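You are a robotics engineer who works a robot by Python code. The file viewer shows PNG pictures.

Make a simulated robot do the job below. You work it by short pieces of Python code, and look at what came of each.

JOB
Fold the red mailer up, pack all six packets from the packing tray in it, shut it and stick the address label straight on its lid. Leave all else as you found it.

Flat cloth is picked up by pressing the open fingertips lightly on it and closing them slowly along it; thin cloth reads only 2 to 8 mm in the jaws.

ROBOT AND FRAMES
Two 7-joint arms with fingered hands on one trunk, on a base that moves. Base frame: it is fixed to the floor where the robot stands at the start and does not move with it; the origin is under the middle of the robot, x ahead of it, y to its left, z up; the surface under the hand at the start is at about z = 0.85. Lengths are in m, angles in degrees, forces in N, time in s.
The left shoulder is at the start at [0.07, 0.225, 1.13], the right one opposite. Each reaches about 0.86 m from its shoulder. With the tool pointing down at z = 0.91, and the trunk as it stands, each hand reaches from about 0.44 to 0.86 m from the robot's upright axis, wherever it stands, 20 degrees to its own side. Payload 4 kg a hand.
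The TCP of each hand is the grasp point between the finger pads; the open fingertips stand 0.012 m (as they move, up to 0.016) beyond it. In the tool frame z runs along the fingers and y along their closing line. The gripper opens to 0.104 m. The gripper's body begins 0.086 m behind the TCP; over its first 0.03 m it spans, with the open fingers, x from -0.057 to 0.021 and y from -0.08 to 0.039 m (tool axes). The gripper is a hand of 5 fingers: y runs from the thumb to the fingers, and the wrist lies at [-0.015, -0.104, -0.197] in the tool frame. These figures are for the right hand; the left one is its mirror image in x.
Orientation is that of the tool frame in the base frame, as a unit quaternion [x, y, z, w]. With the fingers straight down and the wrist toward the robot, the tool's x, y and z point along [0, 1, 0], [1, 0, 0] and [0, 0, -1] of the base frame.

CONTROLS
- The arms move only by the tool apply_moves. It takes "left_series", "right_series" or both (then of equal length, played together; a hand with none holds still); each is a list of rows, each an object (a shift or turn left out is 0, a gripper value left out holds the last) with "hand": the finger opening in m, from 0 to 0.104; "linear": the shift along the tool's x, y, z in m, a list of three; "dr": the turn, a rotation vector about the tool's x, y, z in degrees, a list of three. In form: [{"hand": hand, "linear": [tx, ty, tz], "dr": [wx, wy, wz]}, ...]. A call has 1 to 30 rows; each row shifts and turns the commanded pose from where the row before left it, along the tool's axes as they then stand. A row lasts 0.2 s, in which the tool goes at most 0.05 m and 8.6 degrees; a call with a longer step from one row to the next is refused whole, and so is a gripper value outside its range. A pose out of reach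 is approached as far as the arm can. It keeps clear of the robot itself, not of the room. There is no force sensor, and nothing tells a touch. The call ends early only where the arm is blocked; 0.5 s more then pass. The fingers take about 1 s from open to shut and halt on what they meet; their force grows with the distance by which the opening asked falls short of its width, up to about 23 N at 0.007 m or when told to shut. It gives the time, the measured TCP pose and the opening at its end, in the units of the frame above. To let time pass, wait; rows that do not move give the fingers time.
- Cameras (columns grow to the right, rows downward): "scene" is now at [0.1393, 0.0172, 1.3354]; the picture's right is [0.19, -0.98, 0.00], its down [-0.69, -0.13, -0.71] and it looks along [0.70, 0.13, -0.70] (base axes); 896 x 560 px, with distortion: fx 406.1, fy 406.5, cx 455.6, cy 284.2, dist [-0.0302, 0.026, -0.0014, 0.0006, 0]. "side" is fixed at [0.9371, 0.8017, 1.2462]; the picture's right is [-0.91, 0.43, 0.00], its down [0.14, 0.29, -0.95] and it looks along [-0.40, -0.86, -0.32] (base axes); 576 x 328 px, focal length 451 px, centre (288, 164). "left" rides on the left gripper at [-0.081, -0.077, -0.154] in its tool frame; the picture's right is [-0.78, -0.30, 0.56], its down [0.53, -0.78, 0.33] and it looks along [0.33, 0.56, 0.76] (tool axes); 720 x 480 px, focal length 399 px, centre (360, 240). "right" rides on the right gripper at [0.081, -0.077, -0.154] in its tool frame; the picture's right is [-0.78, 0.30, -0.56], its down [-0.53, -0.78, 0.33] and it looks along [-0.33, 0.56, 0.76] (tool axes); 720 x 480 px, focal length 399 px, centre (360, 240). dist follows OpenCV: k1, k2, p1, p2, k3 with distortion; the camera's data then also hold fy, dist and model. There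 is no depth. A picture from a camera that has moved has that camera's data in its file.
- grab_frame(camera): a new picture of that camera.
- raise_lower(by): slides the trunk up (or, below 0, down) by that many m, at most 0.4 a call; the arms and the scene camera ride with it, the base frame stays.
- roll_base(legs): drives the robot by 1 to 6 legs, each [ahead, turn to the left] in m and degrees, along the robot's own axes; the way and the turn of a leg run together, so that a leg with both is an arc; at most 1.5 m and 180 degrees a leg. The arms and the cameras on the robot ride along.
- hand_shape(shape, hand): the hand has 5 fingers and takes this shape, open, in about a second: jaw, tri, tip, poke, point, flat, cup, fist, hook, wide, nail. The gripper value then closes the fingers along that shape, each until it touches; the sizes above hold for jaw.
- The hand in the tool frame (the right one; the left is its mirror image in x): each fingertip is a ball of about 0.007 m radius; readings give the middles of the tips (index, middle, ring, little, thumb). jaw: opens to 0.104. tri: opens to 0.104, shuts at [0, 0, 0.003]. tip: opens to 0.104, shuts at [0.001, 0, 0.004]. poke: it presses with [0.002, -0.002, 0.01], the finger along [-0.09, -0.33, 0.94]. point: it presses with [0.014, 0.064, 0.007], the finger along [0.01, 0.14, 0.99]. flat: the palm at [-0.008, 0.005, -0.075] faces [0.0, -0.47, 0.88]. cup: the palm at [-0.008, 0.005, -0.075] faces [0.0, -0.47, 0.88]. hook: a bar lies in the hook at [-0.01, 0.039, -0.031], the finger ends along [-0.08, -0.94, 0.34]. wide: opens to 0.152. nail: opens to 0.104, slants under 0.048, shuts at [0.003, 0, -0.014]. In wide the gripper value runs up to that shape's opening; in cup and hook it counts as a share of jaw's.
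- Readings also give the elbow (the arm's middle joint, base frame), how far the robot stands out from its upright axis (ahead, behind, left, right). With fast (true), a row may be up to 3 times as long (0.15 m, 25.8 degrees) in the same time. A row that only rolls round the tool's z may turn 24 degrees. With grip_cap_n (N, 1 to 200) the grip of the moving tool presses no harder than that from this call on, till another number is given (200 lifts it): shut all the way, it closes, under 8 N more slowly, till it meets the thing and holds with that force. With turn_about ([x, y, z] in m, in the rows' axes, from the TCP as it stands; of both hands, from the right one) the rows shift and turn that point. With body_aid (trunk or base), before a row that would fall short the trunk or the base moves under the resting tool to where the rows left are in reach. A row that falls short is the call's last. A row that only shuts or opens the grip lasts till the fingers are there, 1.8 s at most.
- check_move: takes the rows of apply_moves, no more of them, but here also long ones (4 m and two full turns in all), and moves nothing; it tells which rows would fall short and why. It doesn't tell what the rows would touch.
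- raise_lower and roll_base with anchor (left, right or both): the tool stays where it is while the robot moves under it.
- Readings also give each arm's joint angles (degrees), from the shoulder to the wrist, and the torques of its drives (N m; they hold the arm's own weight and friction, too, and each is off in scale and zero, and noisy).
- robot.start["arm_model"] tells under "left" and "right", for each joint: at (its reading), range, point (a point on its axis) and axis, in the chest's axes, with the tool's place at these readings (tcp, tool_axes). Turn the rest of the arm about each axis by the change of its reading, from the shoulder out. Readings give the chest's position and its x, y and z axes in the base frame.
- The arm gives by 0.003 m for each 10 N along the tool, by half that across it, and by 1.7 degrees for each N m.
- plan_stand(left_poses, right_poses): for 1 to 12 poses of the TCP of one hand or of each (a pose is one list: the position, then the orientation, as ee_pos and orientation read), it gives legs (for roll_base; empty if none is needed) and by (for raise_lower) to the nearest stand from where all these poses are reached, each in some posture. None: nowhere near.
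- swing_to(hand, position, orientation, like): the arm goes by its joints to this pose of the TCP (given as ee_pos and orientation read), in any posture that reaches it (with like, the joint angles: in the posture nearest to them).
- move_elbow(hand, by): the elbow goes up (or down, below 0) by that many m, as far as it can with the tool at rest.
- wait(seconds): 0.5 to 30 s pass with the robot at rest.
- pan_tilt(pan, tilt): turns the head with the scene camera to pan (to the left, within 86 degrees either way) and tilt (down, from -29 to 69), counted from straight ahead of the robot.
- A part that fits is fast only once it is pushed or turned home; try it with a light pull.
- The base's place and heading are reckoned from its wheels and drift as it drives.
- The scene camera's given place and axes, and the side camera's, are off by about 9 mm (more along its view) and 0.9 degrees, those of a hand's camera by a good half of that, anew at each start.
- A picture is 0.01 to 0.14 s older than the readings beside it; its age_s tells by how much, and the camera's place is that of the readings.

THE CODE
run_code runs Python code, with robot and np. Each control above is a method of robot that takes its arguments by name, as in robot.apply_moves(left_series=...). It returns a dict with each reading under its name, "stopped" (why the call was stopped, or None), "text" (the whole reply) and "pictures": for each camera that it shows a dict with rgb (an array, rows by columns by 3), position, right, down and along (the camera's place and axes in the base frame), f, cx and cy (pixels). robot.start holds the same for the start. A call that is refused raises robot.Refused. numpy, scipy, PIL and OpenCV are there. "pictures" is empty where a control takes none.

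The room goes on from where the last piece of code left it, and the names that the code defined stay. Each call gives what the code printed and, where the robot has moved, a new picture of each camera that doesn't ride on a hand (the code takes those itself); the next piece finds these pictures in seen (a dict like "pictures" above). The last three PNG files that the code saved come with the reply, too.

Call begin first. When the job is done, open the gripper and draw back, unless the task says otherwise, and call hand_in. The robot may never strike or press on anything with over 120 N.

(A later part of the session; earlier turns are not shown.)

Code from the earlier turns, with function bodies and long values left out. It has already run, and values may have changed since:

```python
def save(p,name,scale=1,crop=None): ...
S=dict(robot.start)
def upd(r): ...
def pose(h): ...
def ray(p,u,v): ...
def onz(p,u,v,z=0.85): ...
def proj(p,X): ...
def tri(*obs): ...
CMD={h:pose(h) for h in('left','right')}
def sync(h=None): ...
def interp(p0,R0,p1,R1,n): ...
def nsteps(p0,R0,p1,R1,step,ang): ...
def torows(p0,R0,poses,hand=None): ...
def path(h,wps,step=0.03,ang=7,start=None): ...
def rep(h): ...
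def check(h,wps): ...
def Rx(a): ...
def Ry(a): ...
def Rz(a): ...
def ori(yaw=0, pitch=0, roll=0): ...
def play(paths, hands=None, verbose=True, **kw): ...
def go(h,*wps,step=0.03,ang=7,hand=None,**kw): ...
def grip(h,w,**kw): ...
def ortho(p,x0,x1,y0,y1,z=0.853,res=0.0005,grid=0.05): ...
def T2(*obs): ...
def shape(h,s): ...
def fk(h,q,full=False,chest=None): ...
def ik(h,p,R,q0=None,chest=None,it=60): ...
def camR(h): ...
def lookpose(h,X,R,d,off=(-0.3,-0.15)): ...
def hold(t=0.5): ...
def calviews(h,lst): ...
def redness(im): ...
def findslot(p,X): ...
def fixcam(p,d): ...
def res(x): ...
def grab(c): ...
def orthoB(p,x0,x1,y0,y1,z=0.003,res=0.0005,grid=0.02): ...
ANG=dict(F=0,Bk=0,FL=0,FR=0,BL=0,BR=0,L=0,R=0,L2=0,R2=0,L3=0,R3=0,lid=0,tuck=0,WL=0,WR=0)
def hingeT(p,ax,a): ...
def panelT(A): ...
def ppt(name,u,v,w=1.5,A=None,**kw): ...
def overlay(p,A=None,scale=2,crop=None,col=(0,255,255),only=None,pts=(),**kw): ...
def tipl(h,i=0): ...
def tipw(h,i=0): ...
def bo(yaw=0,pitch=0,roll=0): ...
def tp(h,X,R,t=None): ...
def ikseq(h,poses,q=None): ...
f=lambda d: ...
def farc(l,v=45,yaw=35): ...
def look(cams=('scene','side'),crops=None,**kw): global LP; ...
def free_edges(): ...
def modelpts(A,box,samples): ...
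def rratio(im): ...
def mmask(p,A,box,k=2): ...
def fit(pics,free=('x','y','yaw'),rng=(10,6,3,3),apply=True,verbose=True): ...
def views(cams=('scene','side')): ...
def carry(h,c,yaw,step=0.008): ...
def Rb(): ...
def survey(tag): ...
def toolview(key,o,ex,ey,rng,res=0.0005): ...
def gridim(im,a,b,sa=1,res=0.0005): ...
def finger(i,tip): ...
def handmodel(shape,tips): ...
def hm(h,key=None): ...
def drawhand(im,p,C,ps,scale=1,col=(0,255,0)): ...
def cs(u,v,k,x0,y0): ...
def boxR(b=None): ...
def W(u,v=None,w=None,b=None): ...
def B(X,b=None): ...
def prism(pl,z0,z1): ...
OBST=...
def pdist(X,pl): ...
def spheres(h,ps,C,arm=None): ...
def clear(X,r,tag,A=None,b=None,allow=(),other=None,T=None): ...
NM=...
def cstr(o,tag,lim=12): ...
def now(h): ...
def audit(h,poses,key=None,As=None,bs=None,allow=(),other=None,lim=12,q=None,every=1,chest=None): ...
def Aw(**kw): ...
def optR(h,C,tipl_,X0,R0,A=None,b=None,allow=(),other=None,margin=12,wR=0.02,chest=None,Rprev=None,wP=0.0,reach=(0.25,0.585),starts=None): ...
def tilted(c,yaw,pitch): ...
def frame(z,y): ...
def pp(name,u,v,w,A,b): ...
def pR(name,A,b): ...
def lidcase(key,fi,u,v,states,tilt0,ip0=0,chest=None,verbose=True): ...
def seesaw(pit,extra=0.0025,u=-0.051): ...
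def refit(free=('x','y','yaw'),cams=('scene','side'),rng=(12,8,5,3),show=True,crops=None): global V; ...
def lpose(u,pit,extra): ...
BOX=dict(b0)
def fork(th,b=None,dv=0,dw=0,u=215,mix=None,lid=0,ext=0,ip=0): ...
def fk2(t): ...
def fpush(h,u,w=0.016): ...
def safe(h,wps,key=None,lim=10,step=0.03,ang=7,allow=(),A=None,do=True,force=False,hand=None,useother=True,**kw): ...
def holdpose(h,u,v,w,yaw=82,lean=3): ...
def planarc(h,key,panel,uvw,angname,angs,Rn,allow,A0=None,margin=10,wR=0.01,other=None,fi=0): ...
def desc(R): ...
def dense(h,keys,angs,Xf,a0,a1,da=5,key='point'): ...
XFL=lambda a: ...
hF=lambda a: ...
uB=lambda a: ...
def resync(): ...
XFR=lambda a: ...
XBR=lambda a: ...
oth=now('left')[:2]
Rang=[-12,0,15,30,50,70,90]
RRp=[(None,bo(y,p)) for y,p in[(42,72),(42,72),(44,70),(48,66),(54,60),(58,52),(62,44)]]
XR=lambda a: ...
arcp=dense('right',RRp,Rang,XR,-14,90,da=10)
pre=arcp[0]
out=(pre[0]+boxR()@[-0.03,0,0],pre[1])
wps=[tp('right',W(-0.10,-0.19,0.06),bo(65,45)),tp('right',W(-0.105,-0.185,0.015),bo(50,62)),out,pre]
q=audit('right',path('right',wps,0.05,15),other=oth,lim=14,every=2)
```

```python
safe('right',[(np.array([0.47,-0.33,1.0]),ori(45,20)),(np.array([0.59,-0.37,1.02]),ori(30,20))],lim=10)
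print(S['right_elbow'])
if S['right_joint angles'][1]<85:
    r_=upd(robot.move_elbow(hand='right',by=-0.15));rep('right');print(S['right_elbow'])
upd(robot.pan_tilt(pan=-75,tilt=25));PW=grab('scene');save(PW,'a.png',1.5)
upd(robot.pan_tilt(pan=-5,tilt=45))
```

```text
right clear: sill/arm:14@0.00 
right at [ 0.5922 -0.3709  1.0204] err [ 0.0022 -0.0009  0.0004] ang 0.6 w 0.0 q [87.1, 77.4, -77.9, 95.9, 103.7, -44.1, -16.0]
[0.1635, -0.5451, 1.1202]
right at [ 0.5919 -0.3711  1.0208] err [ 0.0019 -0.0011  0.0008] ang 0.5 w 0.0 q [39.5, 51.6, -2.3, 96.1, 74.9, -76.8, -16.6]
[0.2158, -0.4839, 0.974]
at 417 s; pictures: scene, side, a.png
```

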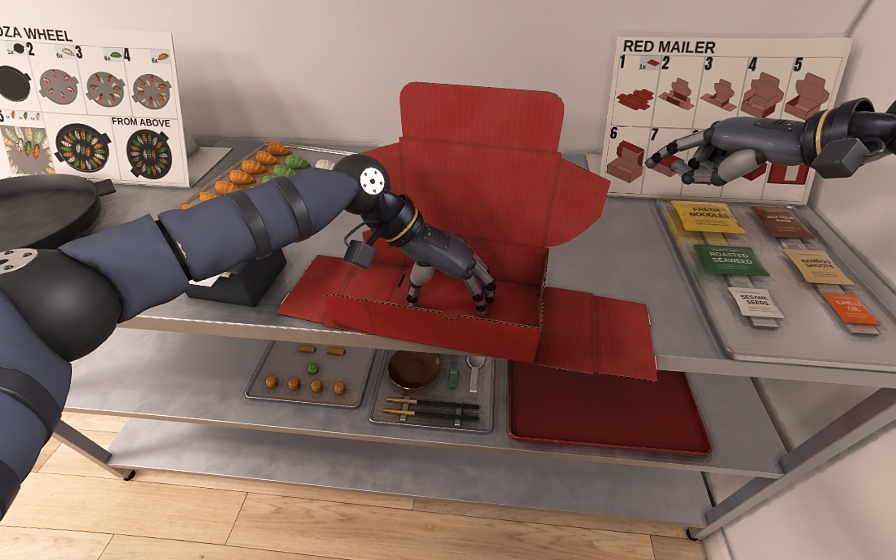

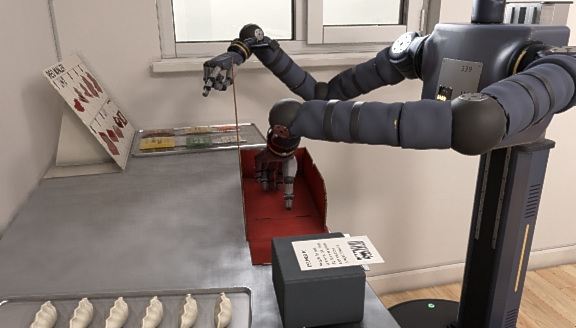

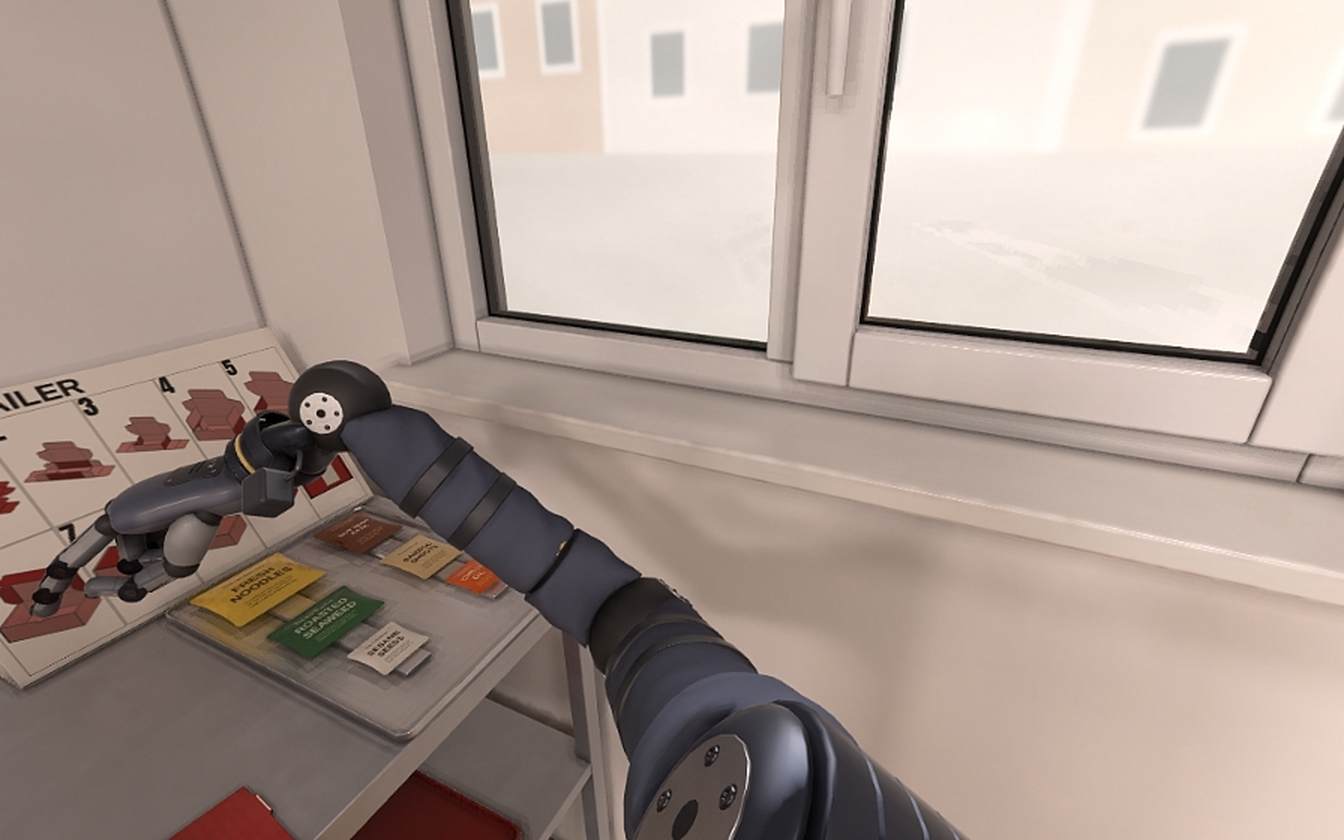

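```python
for uv in[(500,415),(900,497),(1300,585)]: print(onz(PW,uv[0]/1.5,uv[1]/1.5,1.08))
wps=[tp('right',W(-0.03,-0.2,0.13),bo(55,30)),tp('right',W(-0.10,-0.19,0.06),bo(60,50)),tp('right',W(-0.105,-0.185,0.015),bo(50,62)),out,pre]
q=audit('right',path('right',wps,0.05,15),other=oth,lim=14,every=2)
audit('right',arcp,As=[Aw(R=a) for a in np.linspace(-14,90,len(arcp))],other=oth,lim=14,q=q,every=2)
print(check('right',wps+arcp)[:300])
```

```text
[ 0.4392 -0.6633  1.08  ]
[ 0.01  -0.586  1.08 ]
[-0.2465 -0.5305  1.08  ]
0 [ 0.551 -0.349  1.003]  [ 26  53   6 107  78 -73 -15] 
2 [ 0.473 -0.305  0.967]  [  1  48  23 125  80 -67 -16] 
4 [ 0.417 -0.271  0.92 ]  [-17  32  31 133  85 -61 -34] 
6 [ 0.384 -0.246  0.862]  [-26  15  30 127 102 -60 -67] 
8 [ 0.384 -0.229  0.809]  [-28  -3  29 118 111 -59 -94] 
10 [ 0.427 -0.228  0.767]  [ -19  -11   30  101  119  -63 -113] R/idxP:14
0 [ 0.427 -0.228  0.767]  [ -19  -11   30  101  119  -63 -113] R/idxP:-5 R2/idxP:-2 R3/idxP:2
2 [ 0.426 -0.233  0.789]  [ -20   -9   30  106  118  -61 -109] R/idxP:-1 R2/idxP:0 R3/idxP:3
4 [ 0.425 -0.233  0.811]  [-22  -5  28 112 113 -57 -99] R/idx:0 R2/idx:3 R3/idxP:5
6 [ 0.425 -0.229  0.833]  [-22   3  25 117 107 -55 -86] R/idx:1 R2/idx:5 R3/idxP:8
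8 [ 0.427 -0.219  0.853]  [-21  11  23 123  99 -52 -72] R/idx:1 R2/idx:6 R3/idx:10
10 [ 0.431 -0.207  0.868]  [-18  19  19 127  89 -52 -56] R/idx:1 R2/idx:8 R3/idx:13
every row is in reach
right fingertips at the last pose, as now bent (base frame): [[0.455, -0.158, 0.918], [0.407, -0.238, 0.911], [0.414, -0.253, 0.914], [0.42, -0.264, 0.916], [0.422, -0.185, 0.915]]
at 417 s; pictures: scene, side
```

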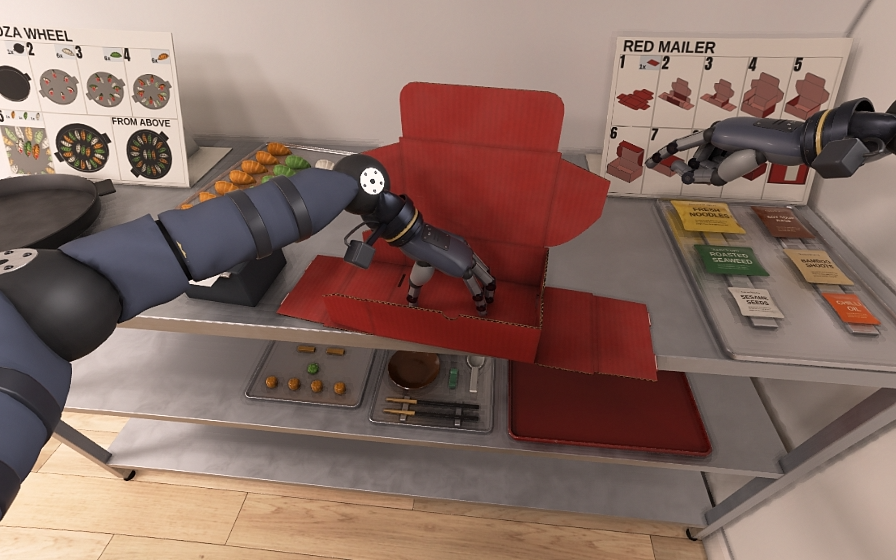

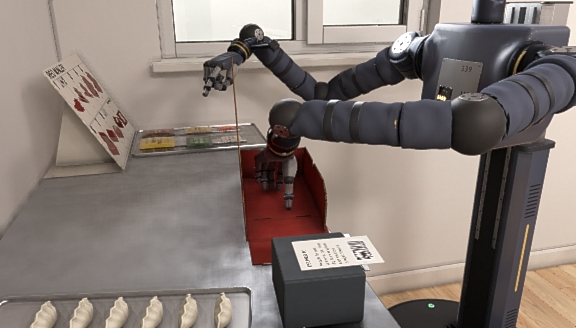

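```python
OBST['sill']=prism([(0.70,-0.71),(-0.3,-0.525),(-0.3,-0.9),(0.70,-0.9)],1.03,1.085)
go('right',*wps);print(S['right_elbow'])
go('right',*dense('right',RRp,Rang,XR,-10,50),step=0.008,ang=5)
ANG.update(R=50,R2=0,R3=0);refit(('x','y','yaw','R','R2'),('scene','side','right'),crops={'scene':(380,150,750,420)})
```

```text
right at [ 0.4266 -0.2321  0.7677] err [-0.0008 -0.0038  0.0004] ang 0.6 w 0.0 q [-23.9, 0.0, 19.8, 100.7, 132.9, -53.0, -122.2]
[-0.0465, -0.234, 0.8102]
right at [ 0.428  -0.2263  0.8418] err [ 0.0017 -0.0009  0.0007] ang 0.6 w 0.0962 q [-28.0, 24.7, 13.2, 118.9, 124.4, -35.0, -93.4]
fit n [200, 268, 279] med 1.08 c [ 0.5564 -0.0552  0.85  ] yaw -18.07 {'R': np.float64(49.1), 'R2': np.float64(-1.1)}
at 424 s; pictures: scene, side, a.png, b.png, c.png
```

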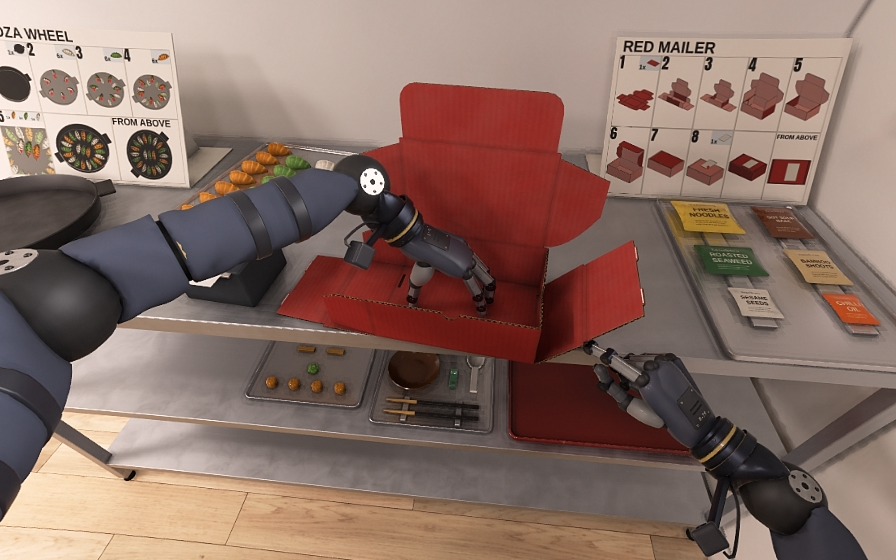

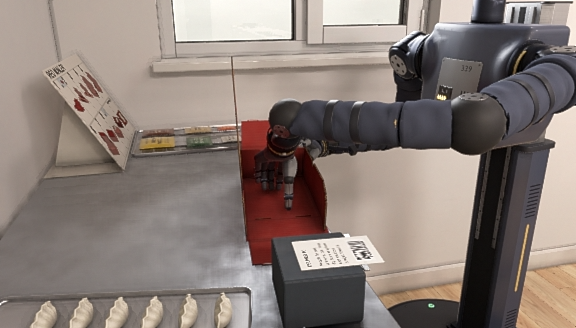

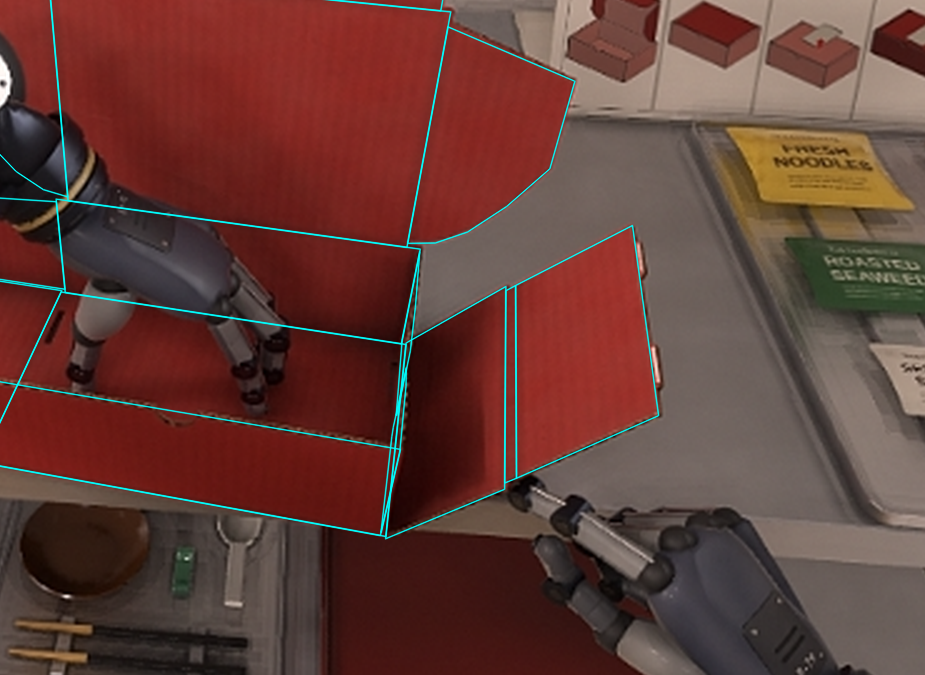

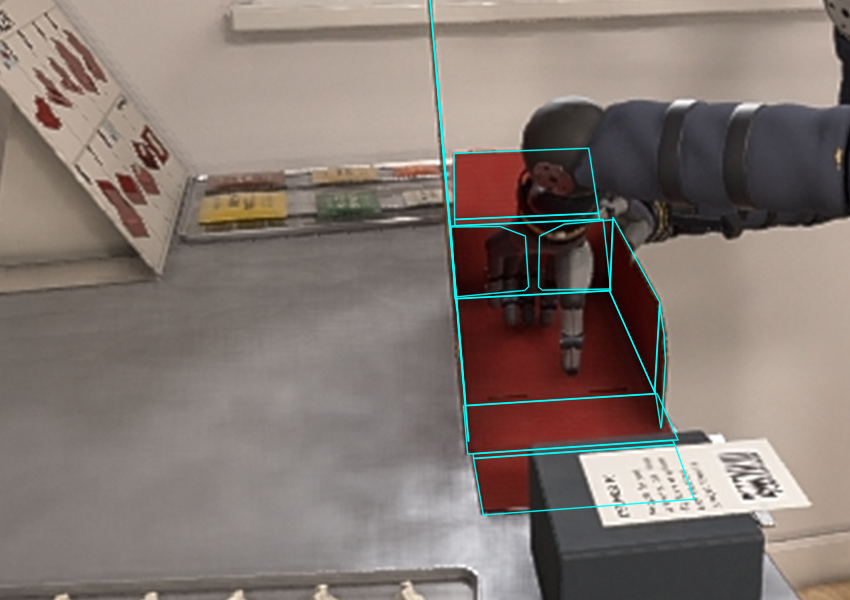

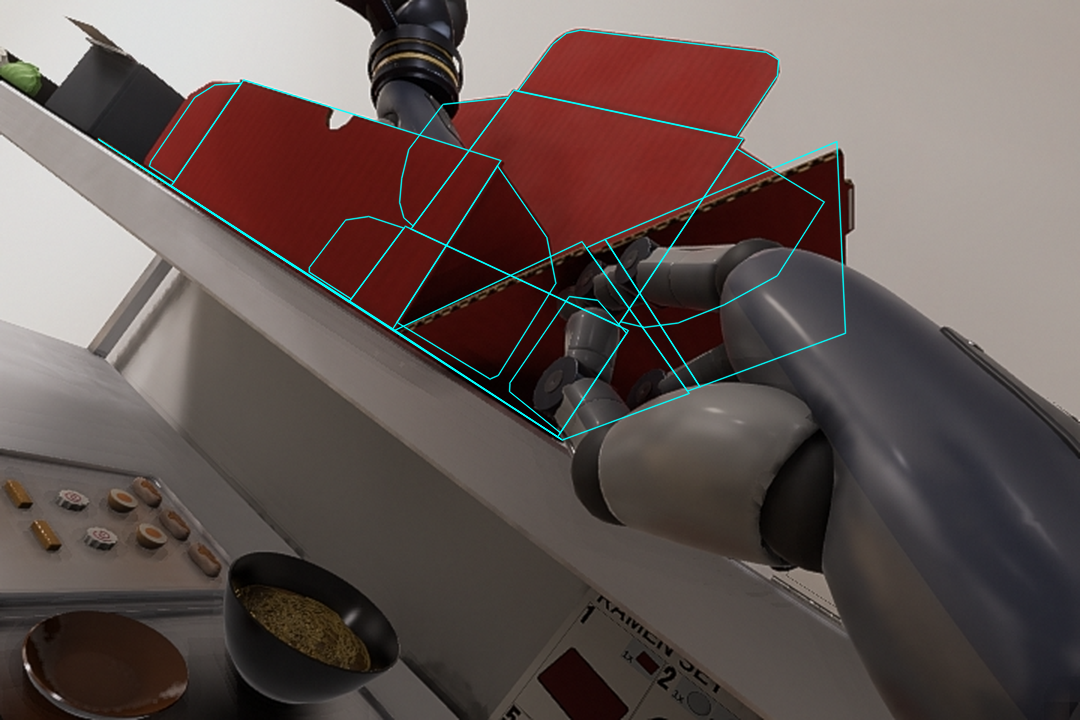

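```python
import inspect
print(ANG, BOX)
rep('left'); rep('right')
```

```text
{'F': np.float64(87.95010909885269), 'Bk': np.float64(87.66440394169237), 'FL': np.float64(7.394047081700489), 'FR': 90, 'BL': 0, 'BR': 89, 'L': 0, 'R': np.float64(49.09170218705753), 'L2': 0, 'R2': np.float64(-1.05803671362815), 'L3': 0, 'R3': 0, 'lid': 0, 'tuck': 0, 'WL': 0, 'WR': 0} {'c': array([ 0.5564, -0.0552,  0.85  ]), 'yaw': np.float64(-18.071181248077504), 'pitch': 0}
left at [ 0.5566 -0.034   0.8629] err [ 0.     -0.001   0.0119] ang 1.1 w 0.0885 q [82.2, 17.5, -88.6, 70.3, 113.4, -61.9, -55.4]
right at [ 0.428  -0.2263  0.8418] err [ 0.0017 -0.0009  0.0007] ang 0.6 w 0.0962 q [-28.0, 24.7, 13.2, 118.9, 124.4, -35.0, -93.4]
at 424 s; pictures: none, as the robot has not moved
```

```python
print(Rang); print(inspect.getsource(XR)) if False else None
print([desc(k[1]) for k in RRp])
V=views(('scene','side','right'))
save(V[0],'a.png',2,(150,40,750,480)); save(V[1],'b.png',2); save(V[2],'c.png',1.3)
```

```text
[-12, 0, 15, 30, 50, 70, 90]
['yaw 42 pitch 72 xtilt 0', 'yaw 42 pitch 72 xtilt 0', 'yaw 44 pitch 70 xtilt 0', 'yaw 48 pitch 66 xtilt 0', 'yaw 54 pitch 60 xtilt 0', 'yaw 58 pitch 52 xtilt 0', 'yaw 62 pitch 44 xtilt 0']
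at 424 s; pictures: a.png, b.png, c.png
```

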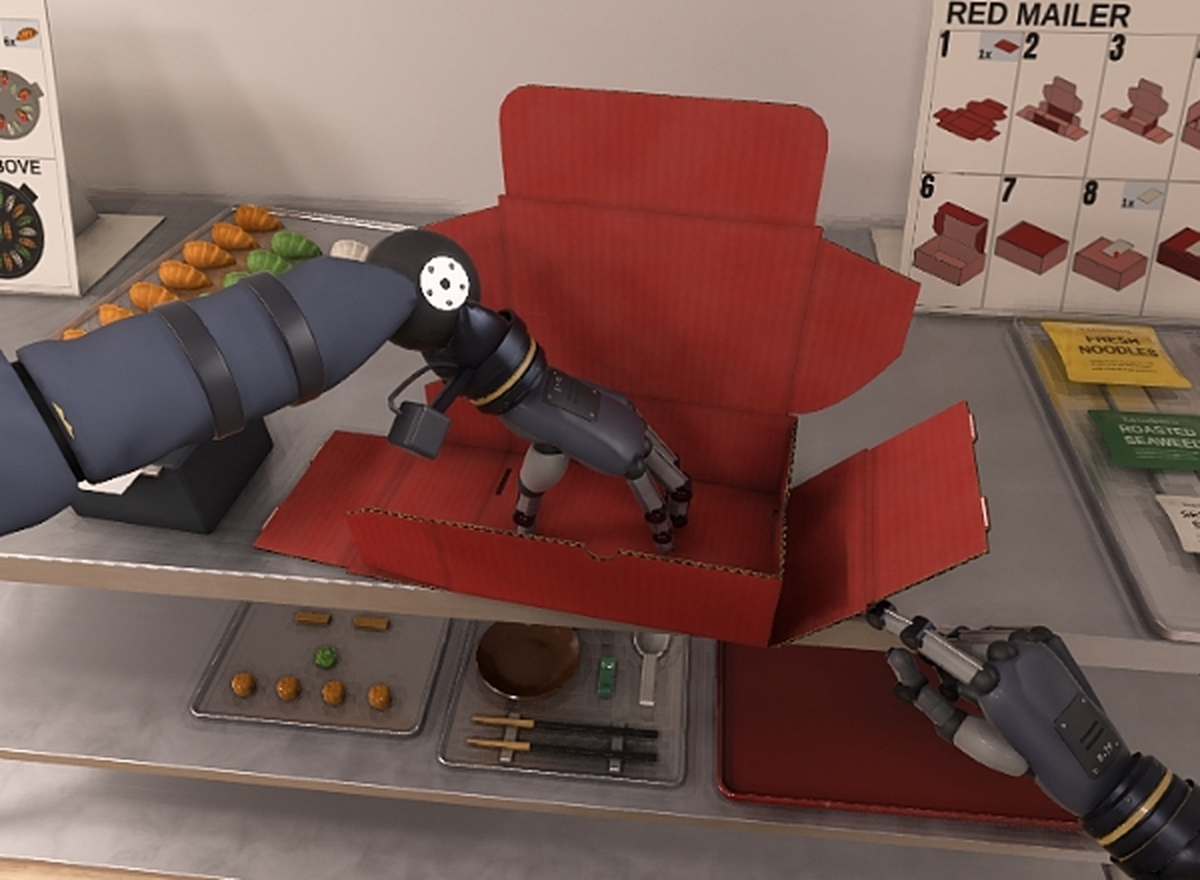

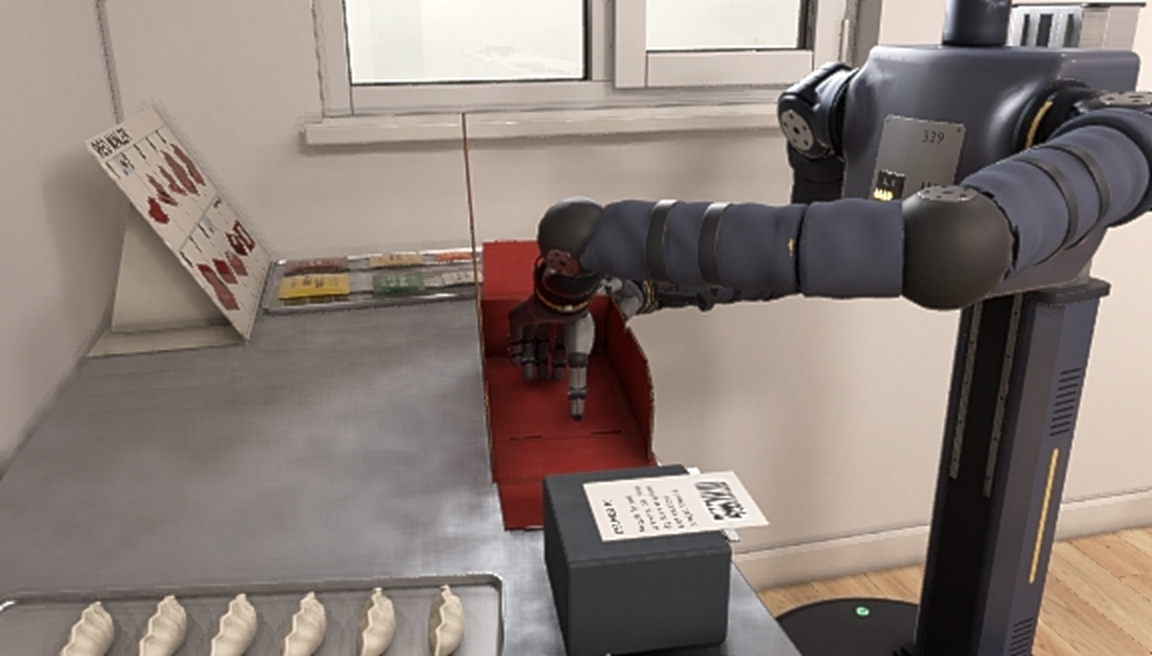

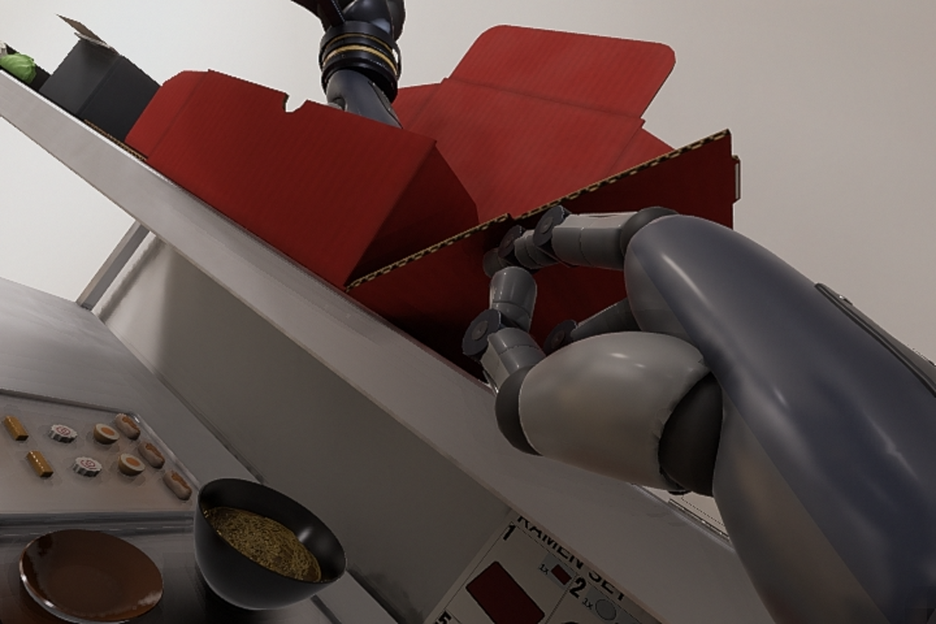

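```python
ps=dense('right',RRp,Rang,XR,50,88)
audit('right',ps,'point',As=[Aw(R=a) for a in np.linspace(50,88,len(ps))],every=2)
go('right',*ps,step=0.008,ang=5)
ANG['R']=87
refit(('x','y','yaw','R','R2'),cams=('scene','side','right'))
print(ANG,BOX)
```

```text
0 [ 0.424 -0.223  0.841]  [-29  24  13 119 125 -35 -94] R/idx:1 R2/idx:5 R3/idxP:8
2 [ 0.425 -0.219  0.851]  [-29  31  11 122 121 -30 -87] R/idx:1 R2/idx:6 R3/idxP:9
4 [ 0.426 -0.213  0.859]  [-29  39   9 125 118 -25 -78] R/idx:1 R2/idx:7 R3/idx:11
6 [ 0.428 -0.206  0.866]  [-27  48   6 127 115 -20 -70] R/idx:1 R2/idx:8 R3/idx:12
8 [ 0.43  -0.199  0.872]  [-25  59   1 128 112 -14 -61] R/idx:1 FR/idx:7 R2/idx:8 F/idx:11
right at [ 0.4318 -0.1991  0.8723] err [ 0.0016 -0.0003  0.0005] ang 0.6 w 0.0002 q [-24.6, 60.6, 0.1, 128.7, 112.3, -12.2, -61.0]
fit n [171, 261, 144] med 0.69 c [ 0.5563 -0.0553  0.85  ] yaw -18.09 {'R': np.float64(89.4), 'R2': np.float64(-0.2)}
{'F': np.float64(87.95010909885269), 'Bk': np.float64(87.66440394169237), 'FL': np.float64(7.394047081700489), 'FR': 90, 'BL': 0, 'BR': 89, 'L': 0, 'R': np.float64(89.42180381029848), 'L2': 0, 'R2': np.float64(-0.15453856062323001), 'L3': 0, 'R3': 0, 'lid': 0, 'tuck': 0, 'WL': 0, 'WR': 0} {'c': array([ 0.5563, -0.0553,  0.85  ]), 'yaw': np.float64(-18.091058829345663), 'pitch': 0}
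at 426 s; pictures: scene, side, a.png, b.png, c.png
```

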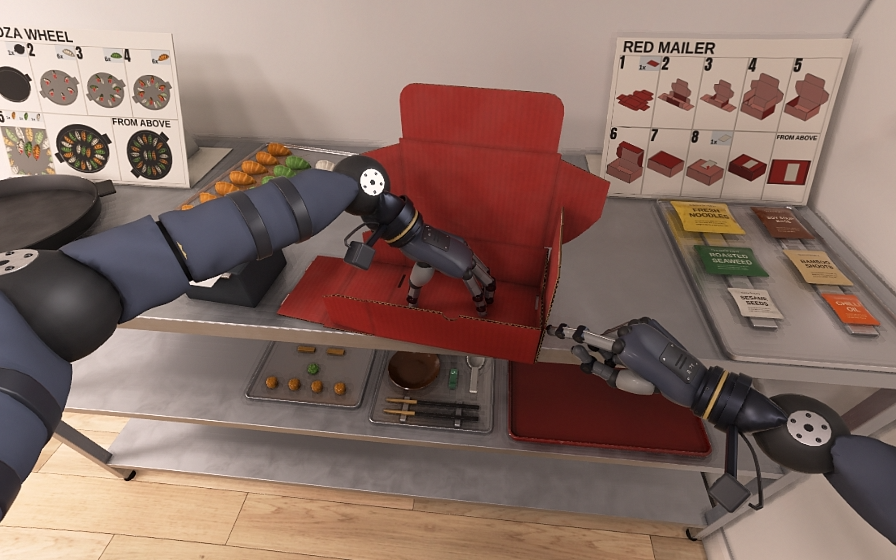

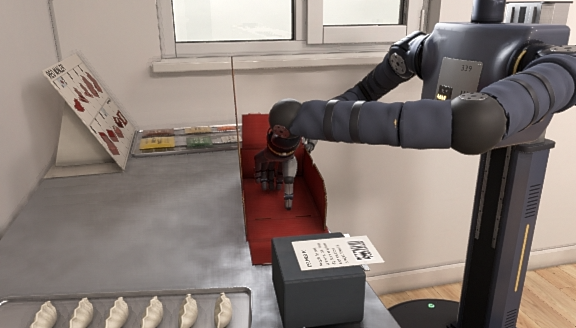

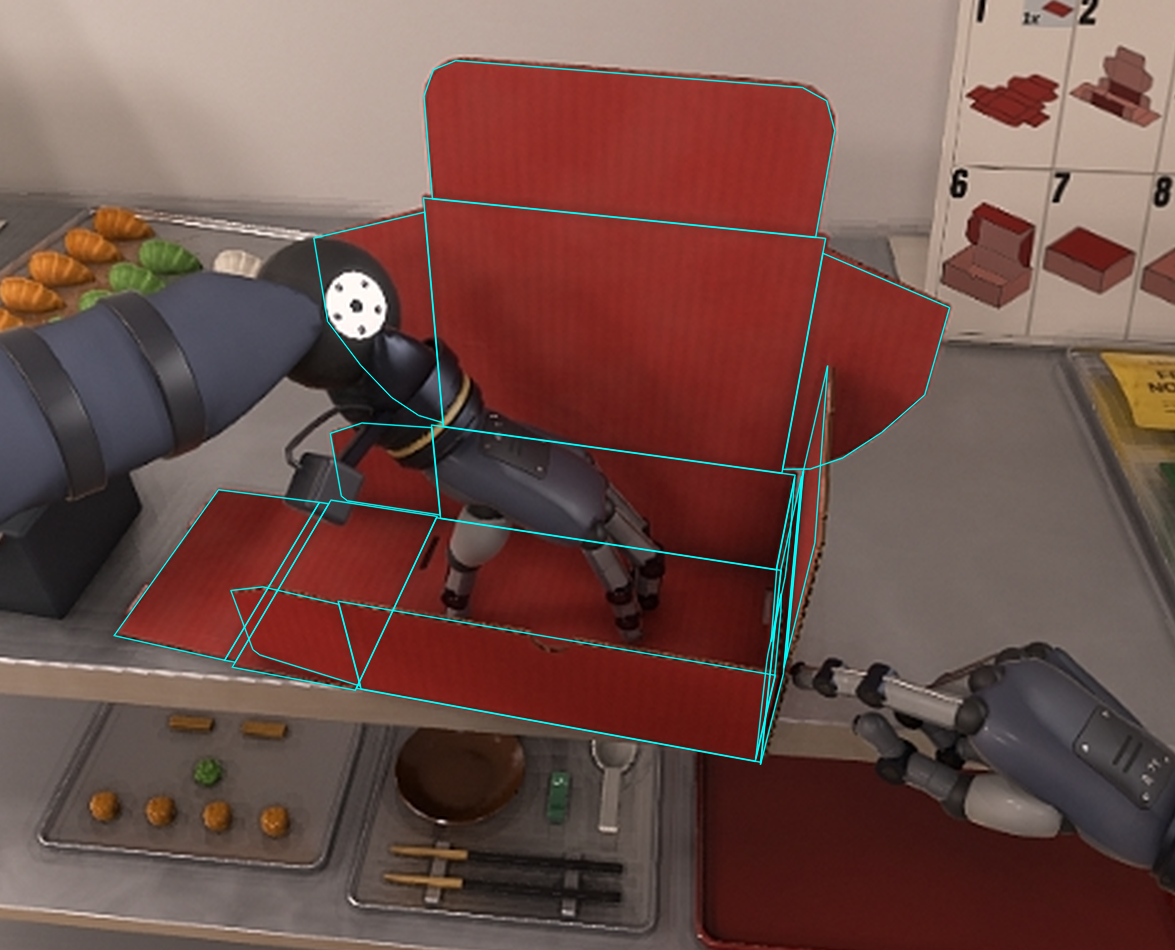

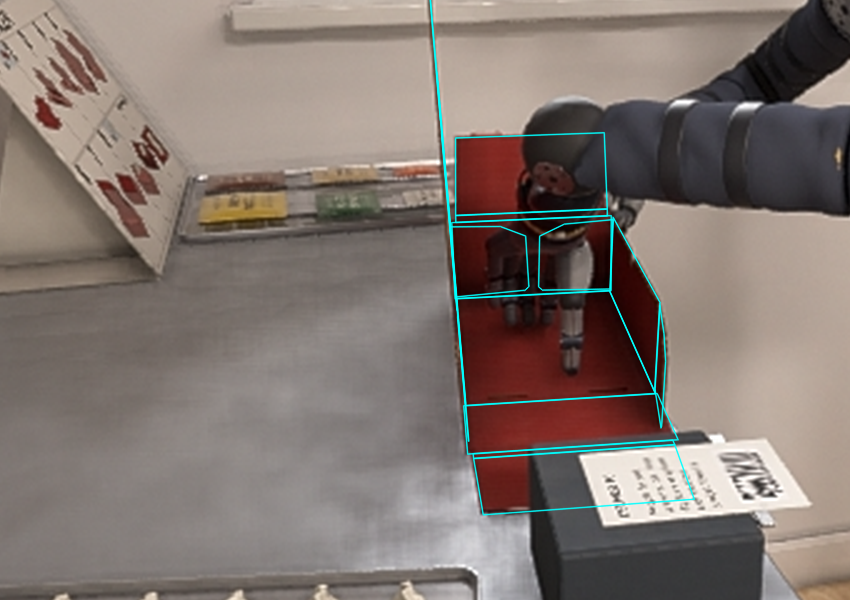

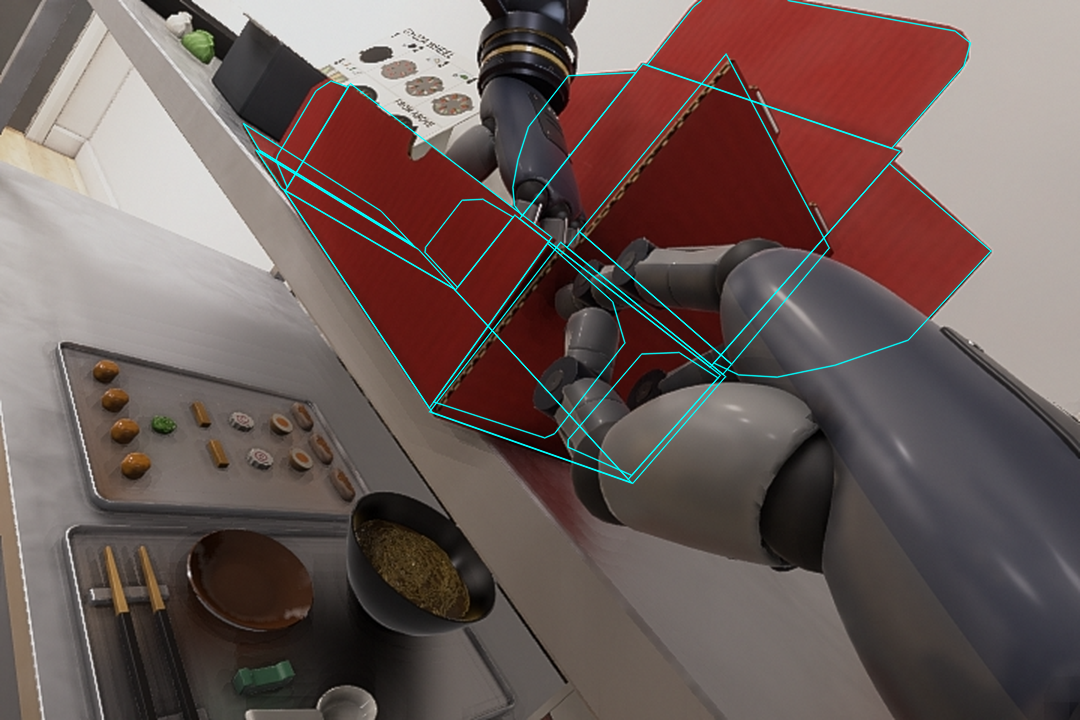

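```python
ps=dense('right',RRp,Rang,XR,88,38)
go('right',*ps,step=0.012,ang=6)
p,R=CMD['right']
go('right',(p+boxR()@np.array([-0.01,-0.05,0.02]),R),step=0.02)
ANG['R']=52
refit(('x','y','yaw','R'),cams=('scene','side','right'),show=False)
print(ANG['R'],BOX)
for w in (0.0,0.02,0.06,0.104):
    C=hm('right',('jaw',w)); print(w); 
    for fi in (0,1,4): print(fi,(C[C[:,4]==fi][:,:4]*1000).round(0).tolist())
print(NM)
```

```text
right at [ 0.4232 -0.2295  0.8285] err [ 0.001  -0.0014  0.0003] ang 0.8 w 0.0962 q [-28.7, 16.0, 15.5, 116.5, 126.3, -39.4, -101.7]
right at [ 0.3977 -0.2747  0.8494] err [ 0.0006 -0.0022  0.0012] ang 0.7 w 0.0962 q [-33.4, 19.1, 24.0, 118.4, 131.4, -43.6, -98.9]
fit n [201, 269, 285] med 0.68 c [ 0.5563 -0.0555  0.85  ] yaw -18.00 {'R': np.float64(53.4)}
53.415993848836685 {'c': array([ 0.5563, -0.0555,  0.85  ]), 'yaw': np.float64(-18.002874638911372), 'pitch': 0}
0.0
0 [[4.0, 7.0, -7.0, 7.0], [4.0, 5.0, -1.0, 7.0], [3.0, 4.0, 4.0, 7.0]]
1 [[-11.0, 12.0, -3.0, 7.0], [-11.0, 7.0, 0.0, 7.0], [-11.0, 2.0, 3.0, 7.0]]
4 [[1.0, -9.0, -12.0, 8.0], [0.0, -7.0, -8.0, 8.0], [-0.0, -6.0, -3.0, 8.0], [-1.0, -4.0, 2.0, 8.0]]
0.02
0 [[4.0, 19.0, -5.0, 7.0], [4.0, 16.0, -1.0, 7.0], [4.0, 14.0, 4.0, 7.0]]
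1 [[-11.0, 23.0, -3.0, 7.0], [-11.0, 18.0, 0.0, 7.0], [-11.0, 13.0, 3.0, 7.0]]
4 [[1.0, -18.0, -11.0, 8.0], [0.0, -16.0, -5.0, 8.0], [-1.0, -14.0, 2.0, 8.0]]
0.06
0 [[5.0, 39.0, -6.0, 7.0], [5.0, 37.0, -1.0, 7.0], [5.0, 35.0, 4.0, 7.0]]
1 [[-11.0, 43.0, -4.0, 7.0], [-11.0, 39.0, -1.0, 7.0], [-11.0, 35.0, 3.0, 7.0]]
4 [[1.0, -36.0, -14.0, 8.0], [1.0, -36.0, -9.0, 8.0], [0.0, -35.0, -3.0, 8.0], [-1.0, -35.0, 2.0, 8.0]]
0.104
0 [[6.0, 55.0, -7.0, 7.0], [6.0, 57.0, -2.0, 7.0], [6.0, 58.0, 3.0, 7.0]]
1 [[-11.0, 63.0, -7.0, 7.0], [-11.0, 61.0, -2.0, 7.0], [-11.0, 59.0, 4.0, 7.0]]
4 [[2.0, -55.0, -15.0, 8.0], [1.0, -56.0, -9.0, 8.0], [0.0, -57.0, -4.0, 8.0], [0.0, -58.0, 2.0, 8.0]]
{0: 'idx', 1: 'mid', 2: 'ring', 3: 'lit', 4: 'thb', 10: 'idxP', 11: 'midP', 12: 'ringP', 13: 'litP', 14: 'thbP', 20: 'palm', 21: 'flange', 22: 'wrist', 23: 'cam', 30: 'arm'}
at 430 s; pictures: scene, side
```

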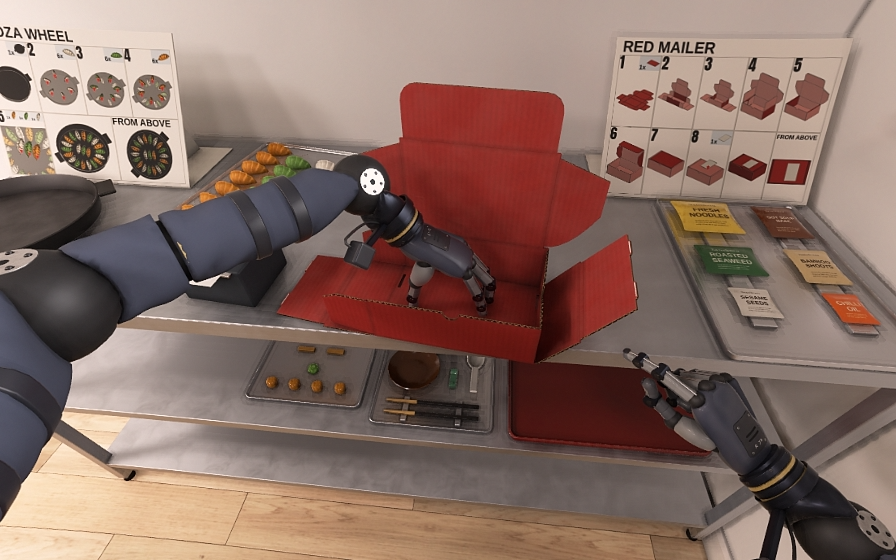

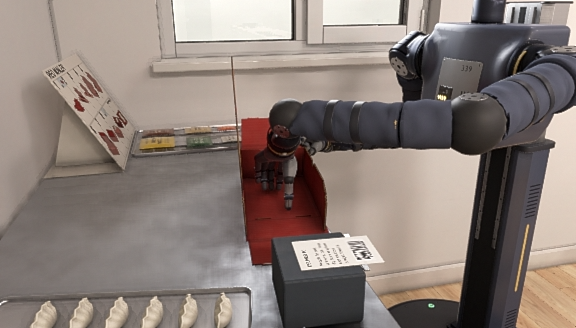

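```python
p,R=CMD['left']
go('left',(p+[0,0,0.028],R),step=0.01)
resync()
grip('left',0.05)
hp=holdpose('left',-0.008,0.062,0.028,82,0)
safe('left',[hp,holdpose('left',-0.008,0.062,0.016,82,0)],('jaw',0.05),lim=3,allow=[('base',[0,1,2,3,4])],step=0.02)
go('left',holdpose('left',-0.008,0.062,0.002,82,0),step=0.004)
print([ (B(tipw('left',i))*1000).round(1) for i in range(5)])
```

```text
left at [ 0.5562 -0.0319  0.8793] err [-0.0004  0.0011  0.0003] ang 0.1 w 0.0896 q [83.9, 17.6, -87.8, 71.2, 113.3, -64.0, -53.5]
left w 0.0492
left clear: table/idx:5@0.80 base/midP:13@0.80 
left at [0.5694 0.0068 0.8658] err [ 0.0016  0.0008 -0.0002] ang 0.3 w 0.0498 q [81.2, 21.4, -86.8, 70.0, 113.4, -65.4, -59.0]
left at [0.5682 0.0044 0.8654] err [ 0.0004 -0.0016  0.0134] ang 0.5 w 0.0505 q [80.8, 21.0, -86.7, 69.5, 112.9, -65.2, -59.1]
[array([-8.6, 28.4, 11.7]), array([ 8.1, 31.3, 10.7]), array([24.2, 31.1, 15.8]), array([40.1, 31.6, 28.4]), array([-11.9,  94.4,  12. ])]
at 435 s; pictures: scene, side
```

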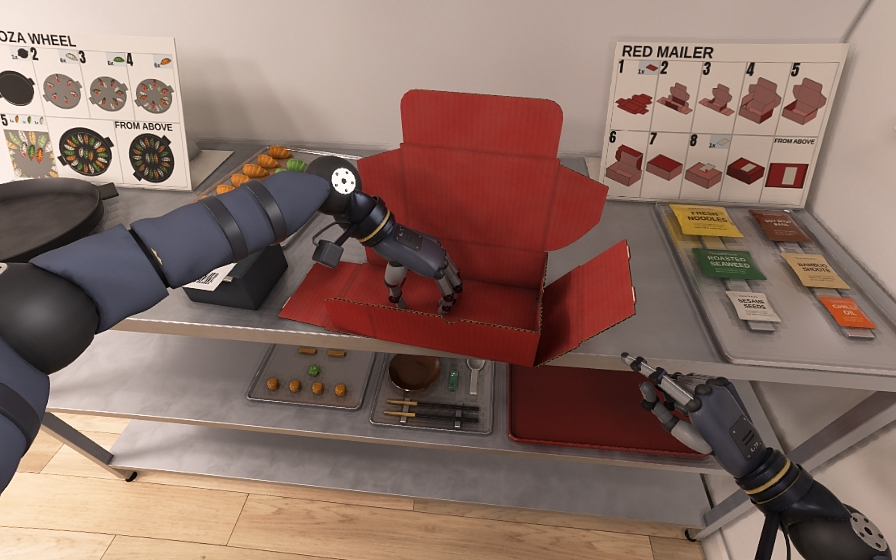

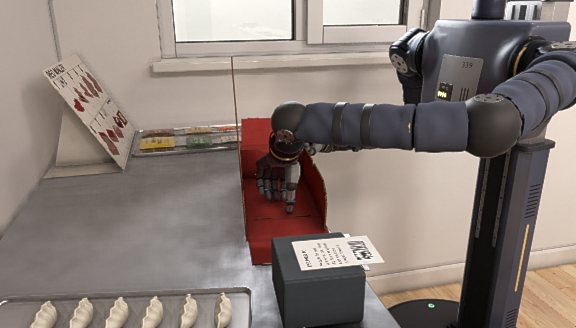

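```python
def jtip(w,i=1):
    # tool-frame centre of fingertip i of right hand for opening w
    C=hm('right',('jaw',w));return C[C[:,4]==i][-1,:3]
def rollkeys(h,K,u=-5,yaw=90):
    s=1 if h=='right' else -1
    out=[]
    for (v,w,pit,op) in K:
        R=bo(s*yaw,pit);t=jtip(op,1).copy();t[0]=0
        out.append(((W(u/1000,-s*v/1000,w/1000)-R@t,R),op))
    return out
# v given as positive outward distance
KR=[(232,80,68,0.02),(205,99,66,0.02),(165,124,58,0.02),(126,137,48,0.03),(90,132,38,0.05),(66,113,28,0.06),(56,88.5,20,0.06),(59,60,15,0.055),(76,37,12,0.038),(100,25,8,0.012)]
KA=[Aw(R=53,R2=0,R3=0),Aw(R=53,R2=0,R3=0),Aw(R=62,R2=8,R3=8),Aw(R=80,R2=13,R3=13),Aw(R=90,R2=20,R3=14),Aw(R=90,R2=35,R3=28),Aw(R=90,R2=50,R3=43),Aw(R=90,R2=65,R3=57),Aw(R=90,R2=78,R3=72),Aw(R=90,R2=90,R3=88)]
ks=rollkeys('right',KR)
q=S['right_joint angles']
oth=now('left')[:2]
for (ps,op),A in zip(ks,KA):
    q=audit('right',[ps],('jaw',op),As=A,other=oth,q=q,lim=14)
```

```text
0 [ 0.477 -0.282  0.919]  [  7  42   4  83 145 -79 -89] tray/wrist:-26 table/arm:2
0 [ 0.486 -0.257  0.938]  [  8  42   2  89 143 -73 -85] R3/midP:-8 tray/arm:-8
0 [ 0.498 -0.22   0.964]  [ 14  47  -4  97 137 -64 -76] R3/idx:-9
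0 [ 0.508 -0.188  0.975]  [ 23  51 -14 101 128 -57 -65] R3/idx:-1
0 [ 0.516 -0.164  0.966]  [ 33  53 -25 103 117 -56 -54] R3/idx:-5
0 [ 0.521 -0.148  0.949]  [ 42  52 -34 104 107 -57 -44] R3/idx:-6 R2/thb:2 R/thb:2 FR/thb:13
0 [ 0.524 -0.14   0.93 ]  [ 47  50 -41 103  99 -61 -38] R/thb:-4 R3/idx:-2 FR/thb:-1 R2/thb:-0 BR/thb:4
0 [ 0.523 -0.141  0.905]  [ 48  49 -44 102  95 -62 -36] R/thb:-5 FR/thb:-2 R3/idx:-0 BR/thb:3 R2/thbP:6
0 [ 0.521 -0.148  0.885]  [ 48  49 -45 102  93 -63 -36] R/thb:-5 FR/thb:-2 R3/mid:-0 BR/thb:2
0 [ 0.518 -0.158  0.877]  [ 49  50 -47 102  91 -65 -35] R/thb:-8 FR/thb:-5 R3/mid:1 BR/thb:1 R2/idxP:8 base/thb:13
at 435 s; pictures: none, as the robot has not moved
```

```python
def rollkeys(h,K,u=-5):
    s=1 if h=='right' else -1
    out=[]
    for (v,w,yaw,pit,op) in K:
        R=bo(s*yaw,pit);t=jtip(op,0).copy();t[0]=0
        out.append(((W(u/1000,-s*v/1000,w/1000)-R@t,R),op))
    return out
KR=[(245,92,60,58,0.02),(216,110,62,57,0.02),(178,132,70,54,0.02),(130,143,80,46,0.03),(92,138,86,36,0.05),(66,116,90,27,0.062),(54,90,90,20,0.074),(57,61,90,14,0.068),(75,38,90,10,0.046),(90,29,90,7,0.028),(101,26,90,5,0.014)]
KA=[Aw(R=53,R2=0,R3=0),Aw(R=53,R2=0,R3=0),Aw(R=60,R2=7,R3=7),Aw(R=80,R2=12,R3=12),Aw(R=90,R2=20,R3=14),Aw(R=90,R2=35,R3=28),Aw(R=90,R2=50,R3=43),Aw(R=90,R2=65,R3=57),Aw(R=90,R2=78,R3=72),Aw(R=90,R2=85,R3=82),Aw(R=90,R2=90,R3=89)]
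ks=rollkeys('right',KR)
q=S['right_joint angles']
oth=now('left')[:2]
for (ps,op),A in zip(ks,KA):
    q=audit('right',[ps],('jaw',op),As=A,other=oth,q=q,lim=16)
print(check('right',[k[0] for k in ks]))
```

```text
0 [ 0.468 -0.294  0.932]  [-20  43  20 114 131 -39 -78] 
0 [ 0.477 -0.267  0.95 ]  [-17  48  15 117 130 -34 -73] R3/midP:-1
0 [ 0.489 -0.232  0.973]  [ -5  55   5 116 130 -35 -68] R3/midP:-8
0 [ 0.504 -0.192  0.982]  [ 18  60 -16 111 126 -41 -59] R3/idx:3
0 [ 0.513 -0.166  0.974]  [ 36  59 -31 108 117 -48 -49] R3/idx:0
0 [ 0.521 -0.149  0.953]  [ 46  54 -39 104 109 -56 -44] R3/idx:-3 R2/thb:6 R/thb:6
0 [ 0.522 -0.145  0.929]  [ 49  53 -44 103 102 -58 -39] R3/idx:0 R/thb:8 FR/thb:11 R2/thb:12 BR/thb:13
0 [ 0.522 -0.145  0.905]  [ 51  51 -48 103  97 -61 -36] R3/idx:2 R/thb:7 FR/thb:10 BR/thb:12 R2/thbP:14
0 [ 0.52  -0.152  0.887]  [ 52  51 -50 102  94 -62 -35] R3/mid:1 R/thb:3 FR/thb:6 BR/thb:8
0 [ 0.518 -0.157  0.881]  [ 53  51 -51 102  93 -64 -34] R3/mid:-0 R/thb:-0 FR/thb:3 BR/thb:5
0 [ 0.517 -0.161  0.879]  [ 54  51 -52 102  91 -66 -33] R/thb:-4 FR/thb:-1 R3/mid:-1 BR/thb:3 R2/idxP:9
every row is in reach
right fingertips at the last pose, as now bent (base frame): [[0.523, -0.097, 0.885], [0.523, -0.175, 0.935], [0.537, -0.182, 0.941], [0.548, -0.187, 0.945], [0.509, -0.128, 0.909]]
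at 435 s; pictures: scene, side
```

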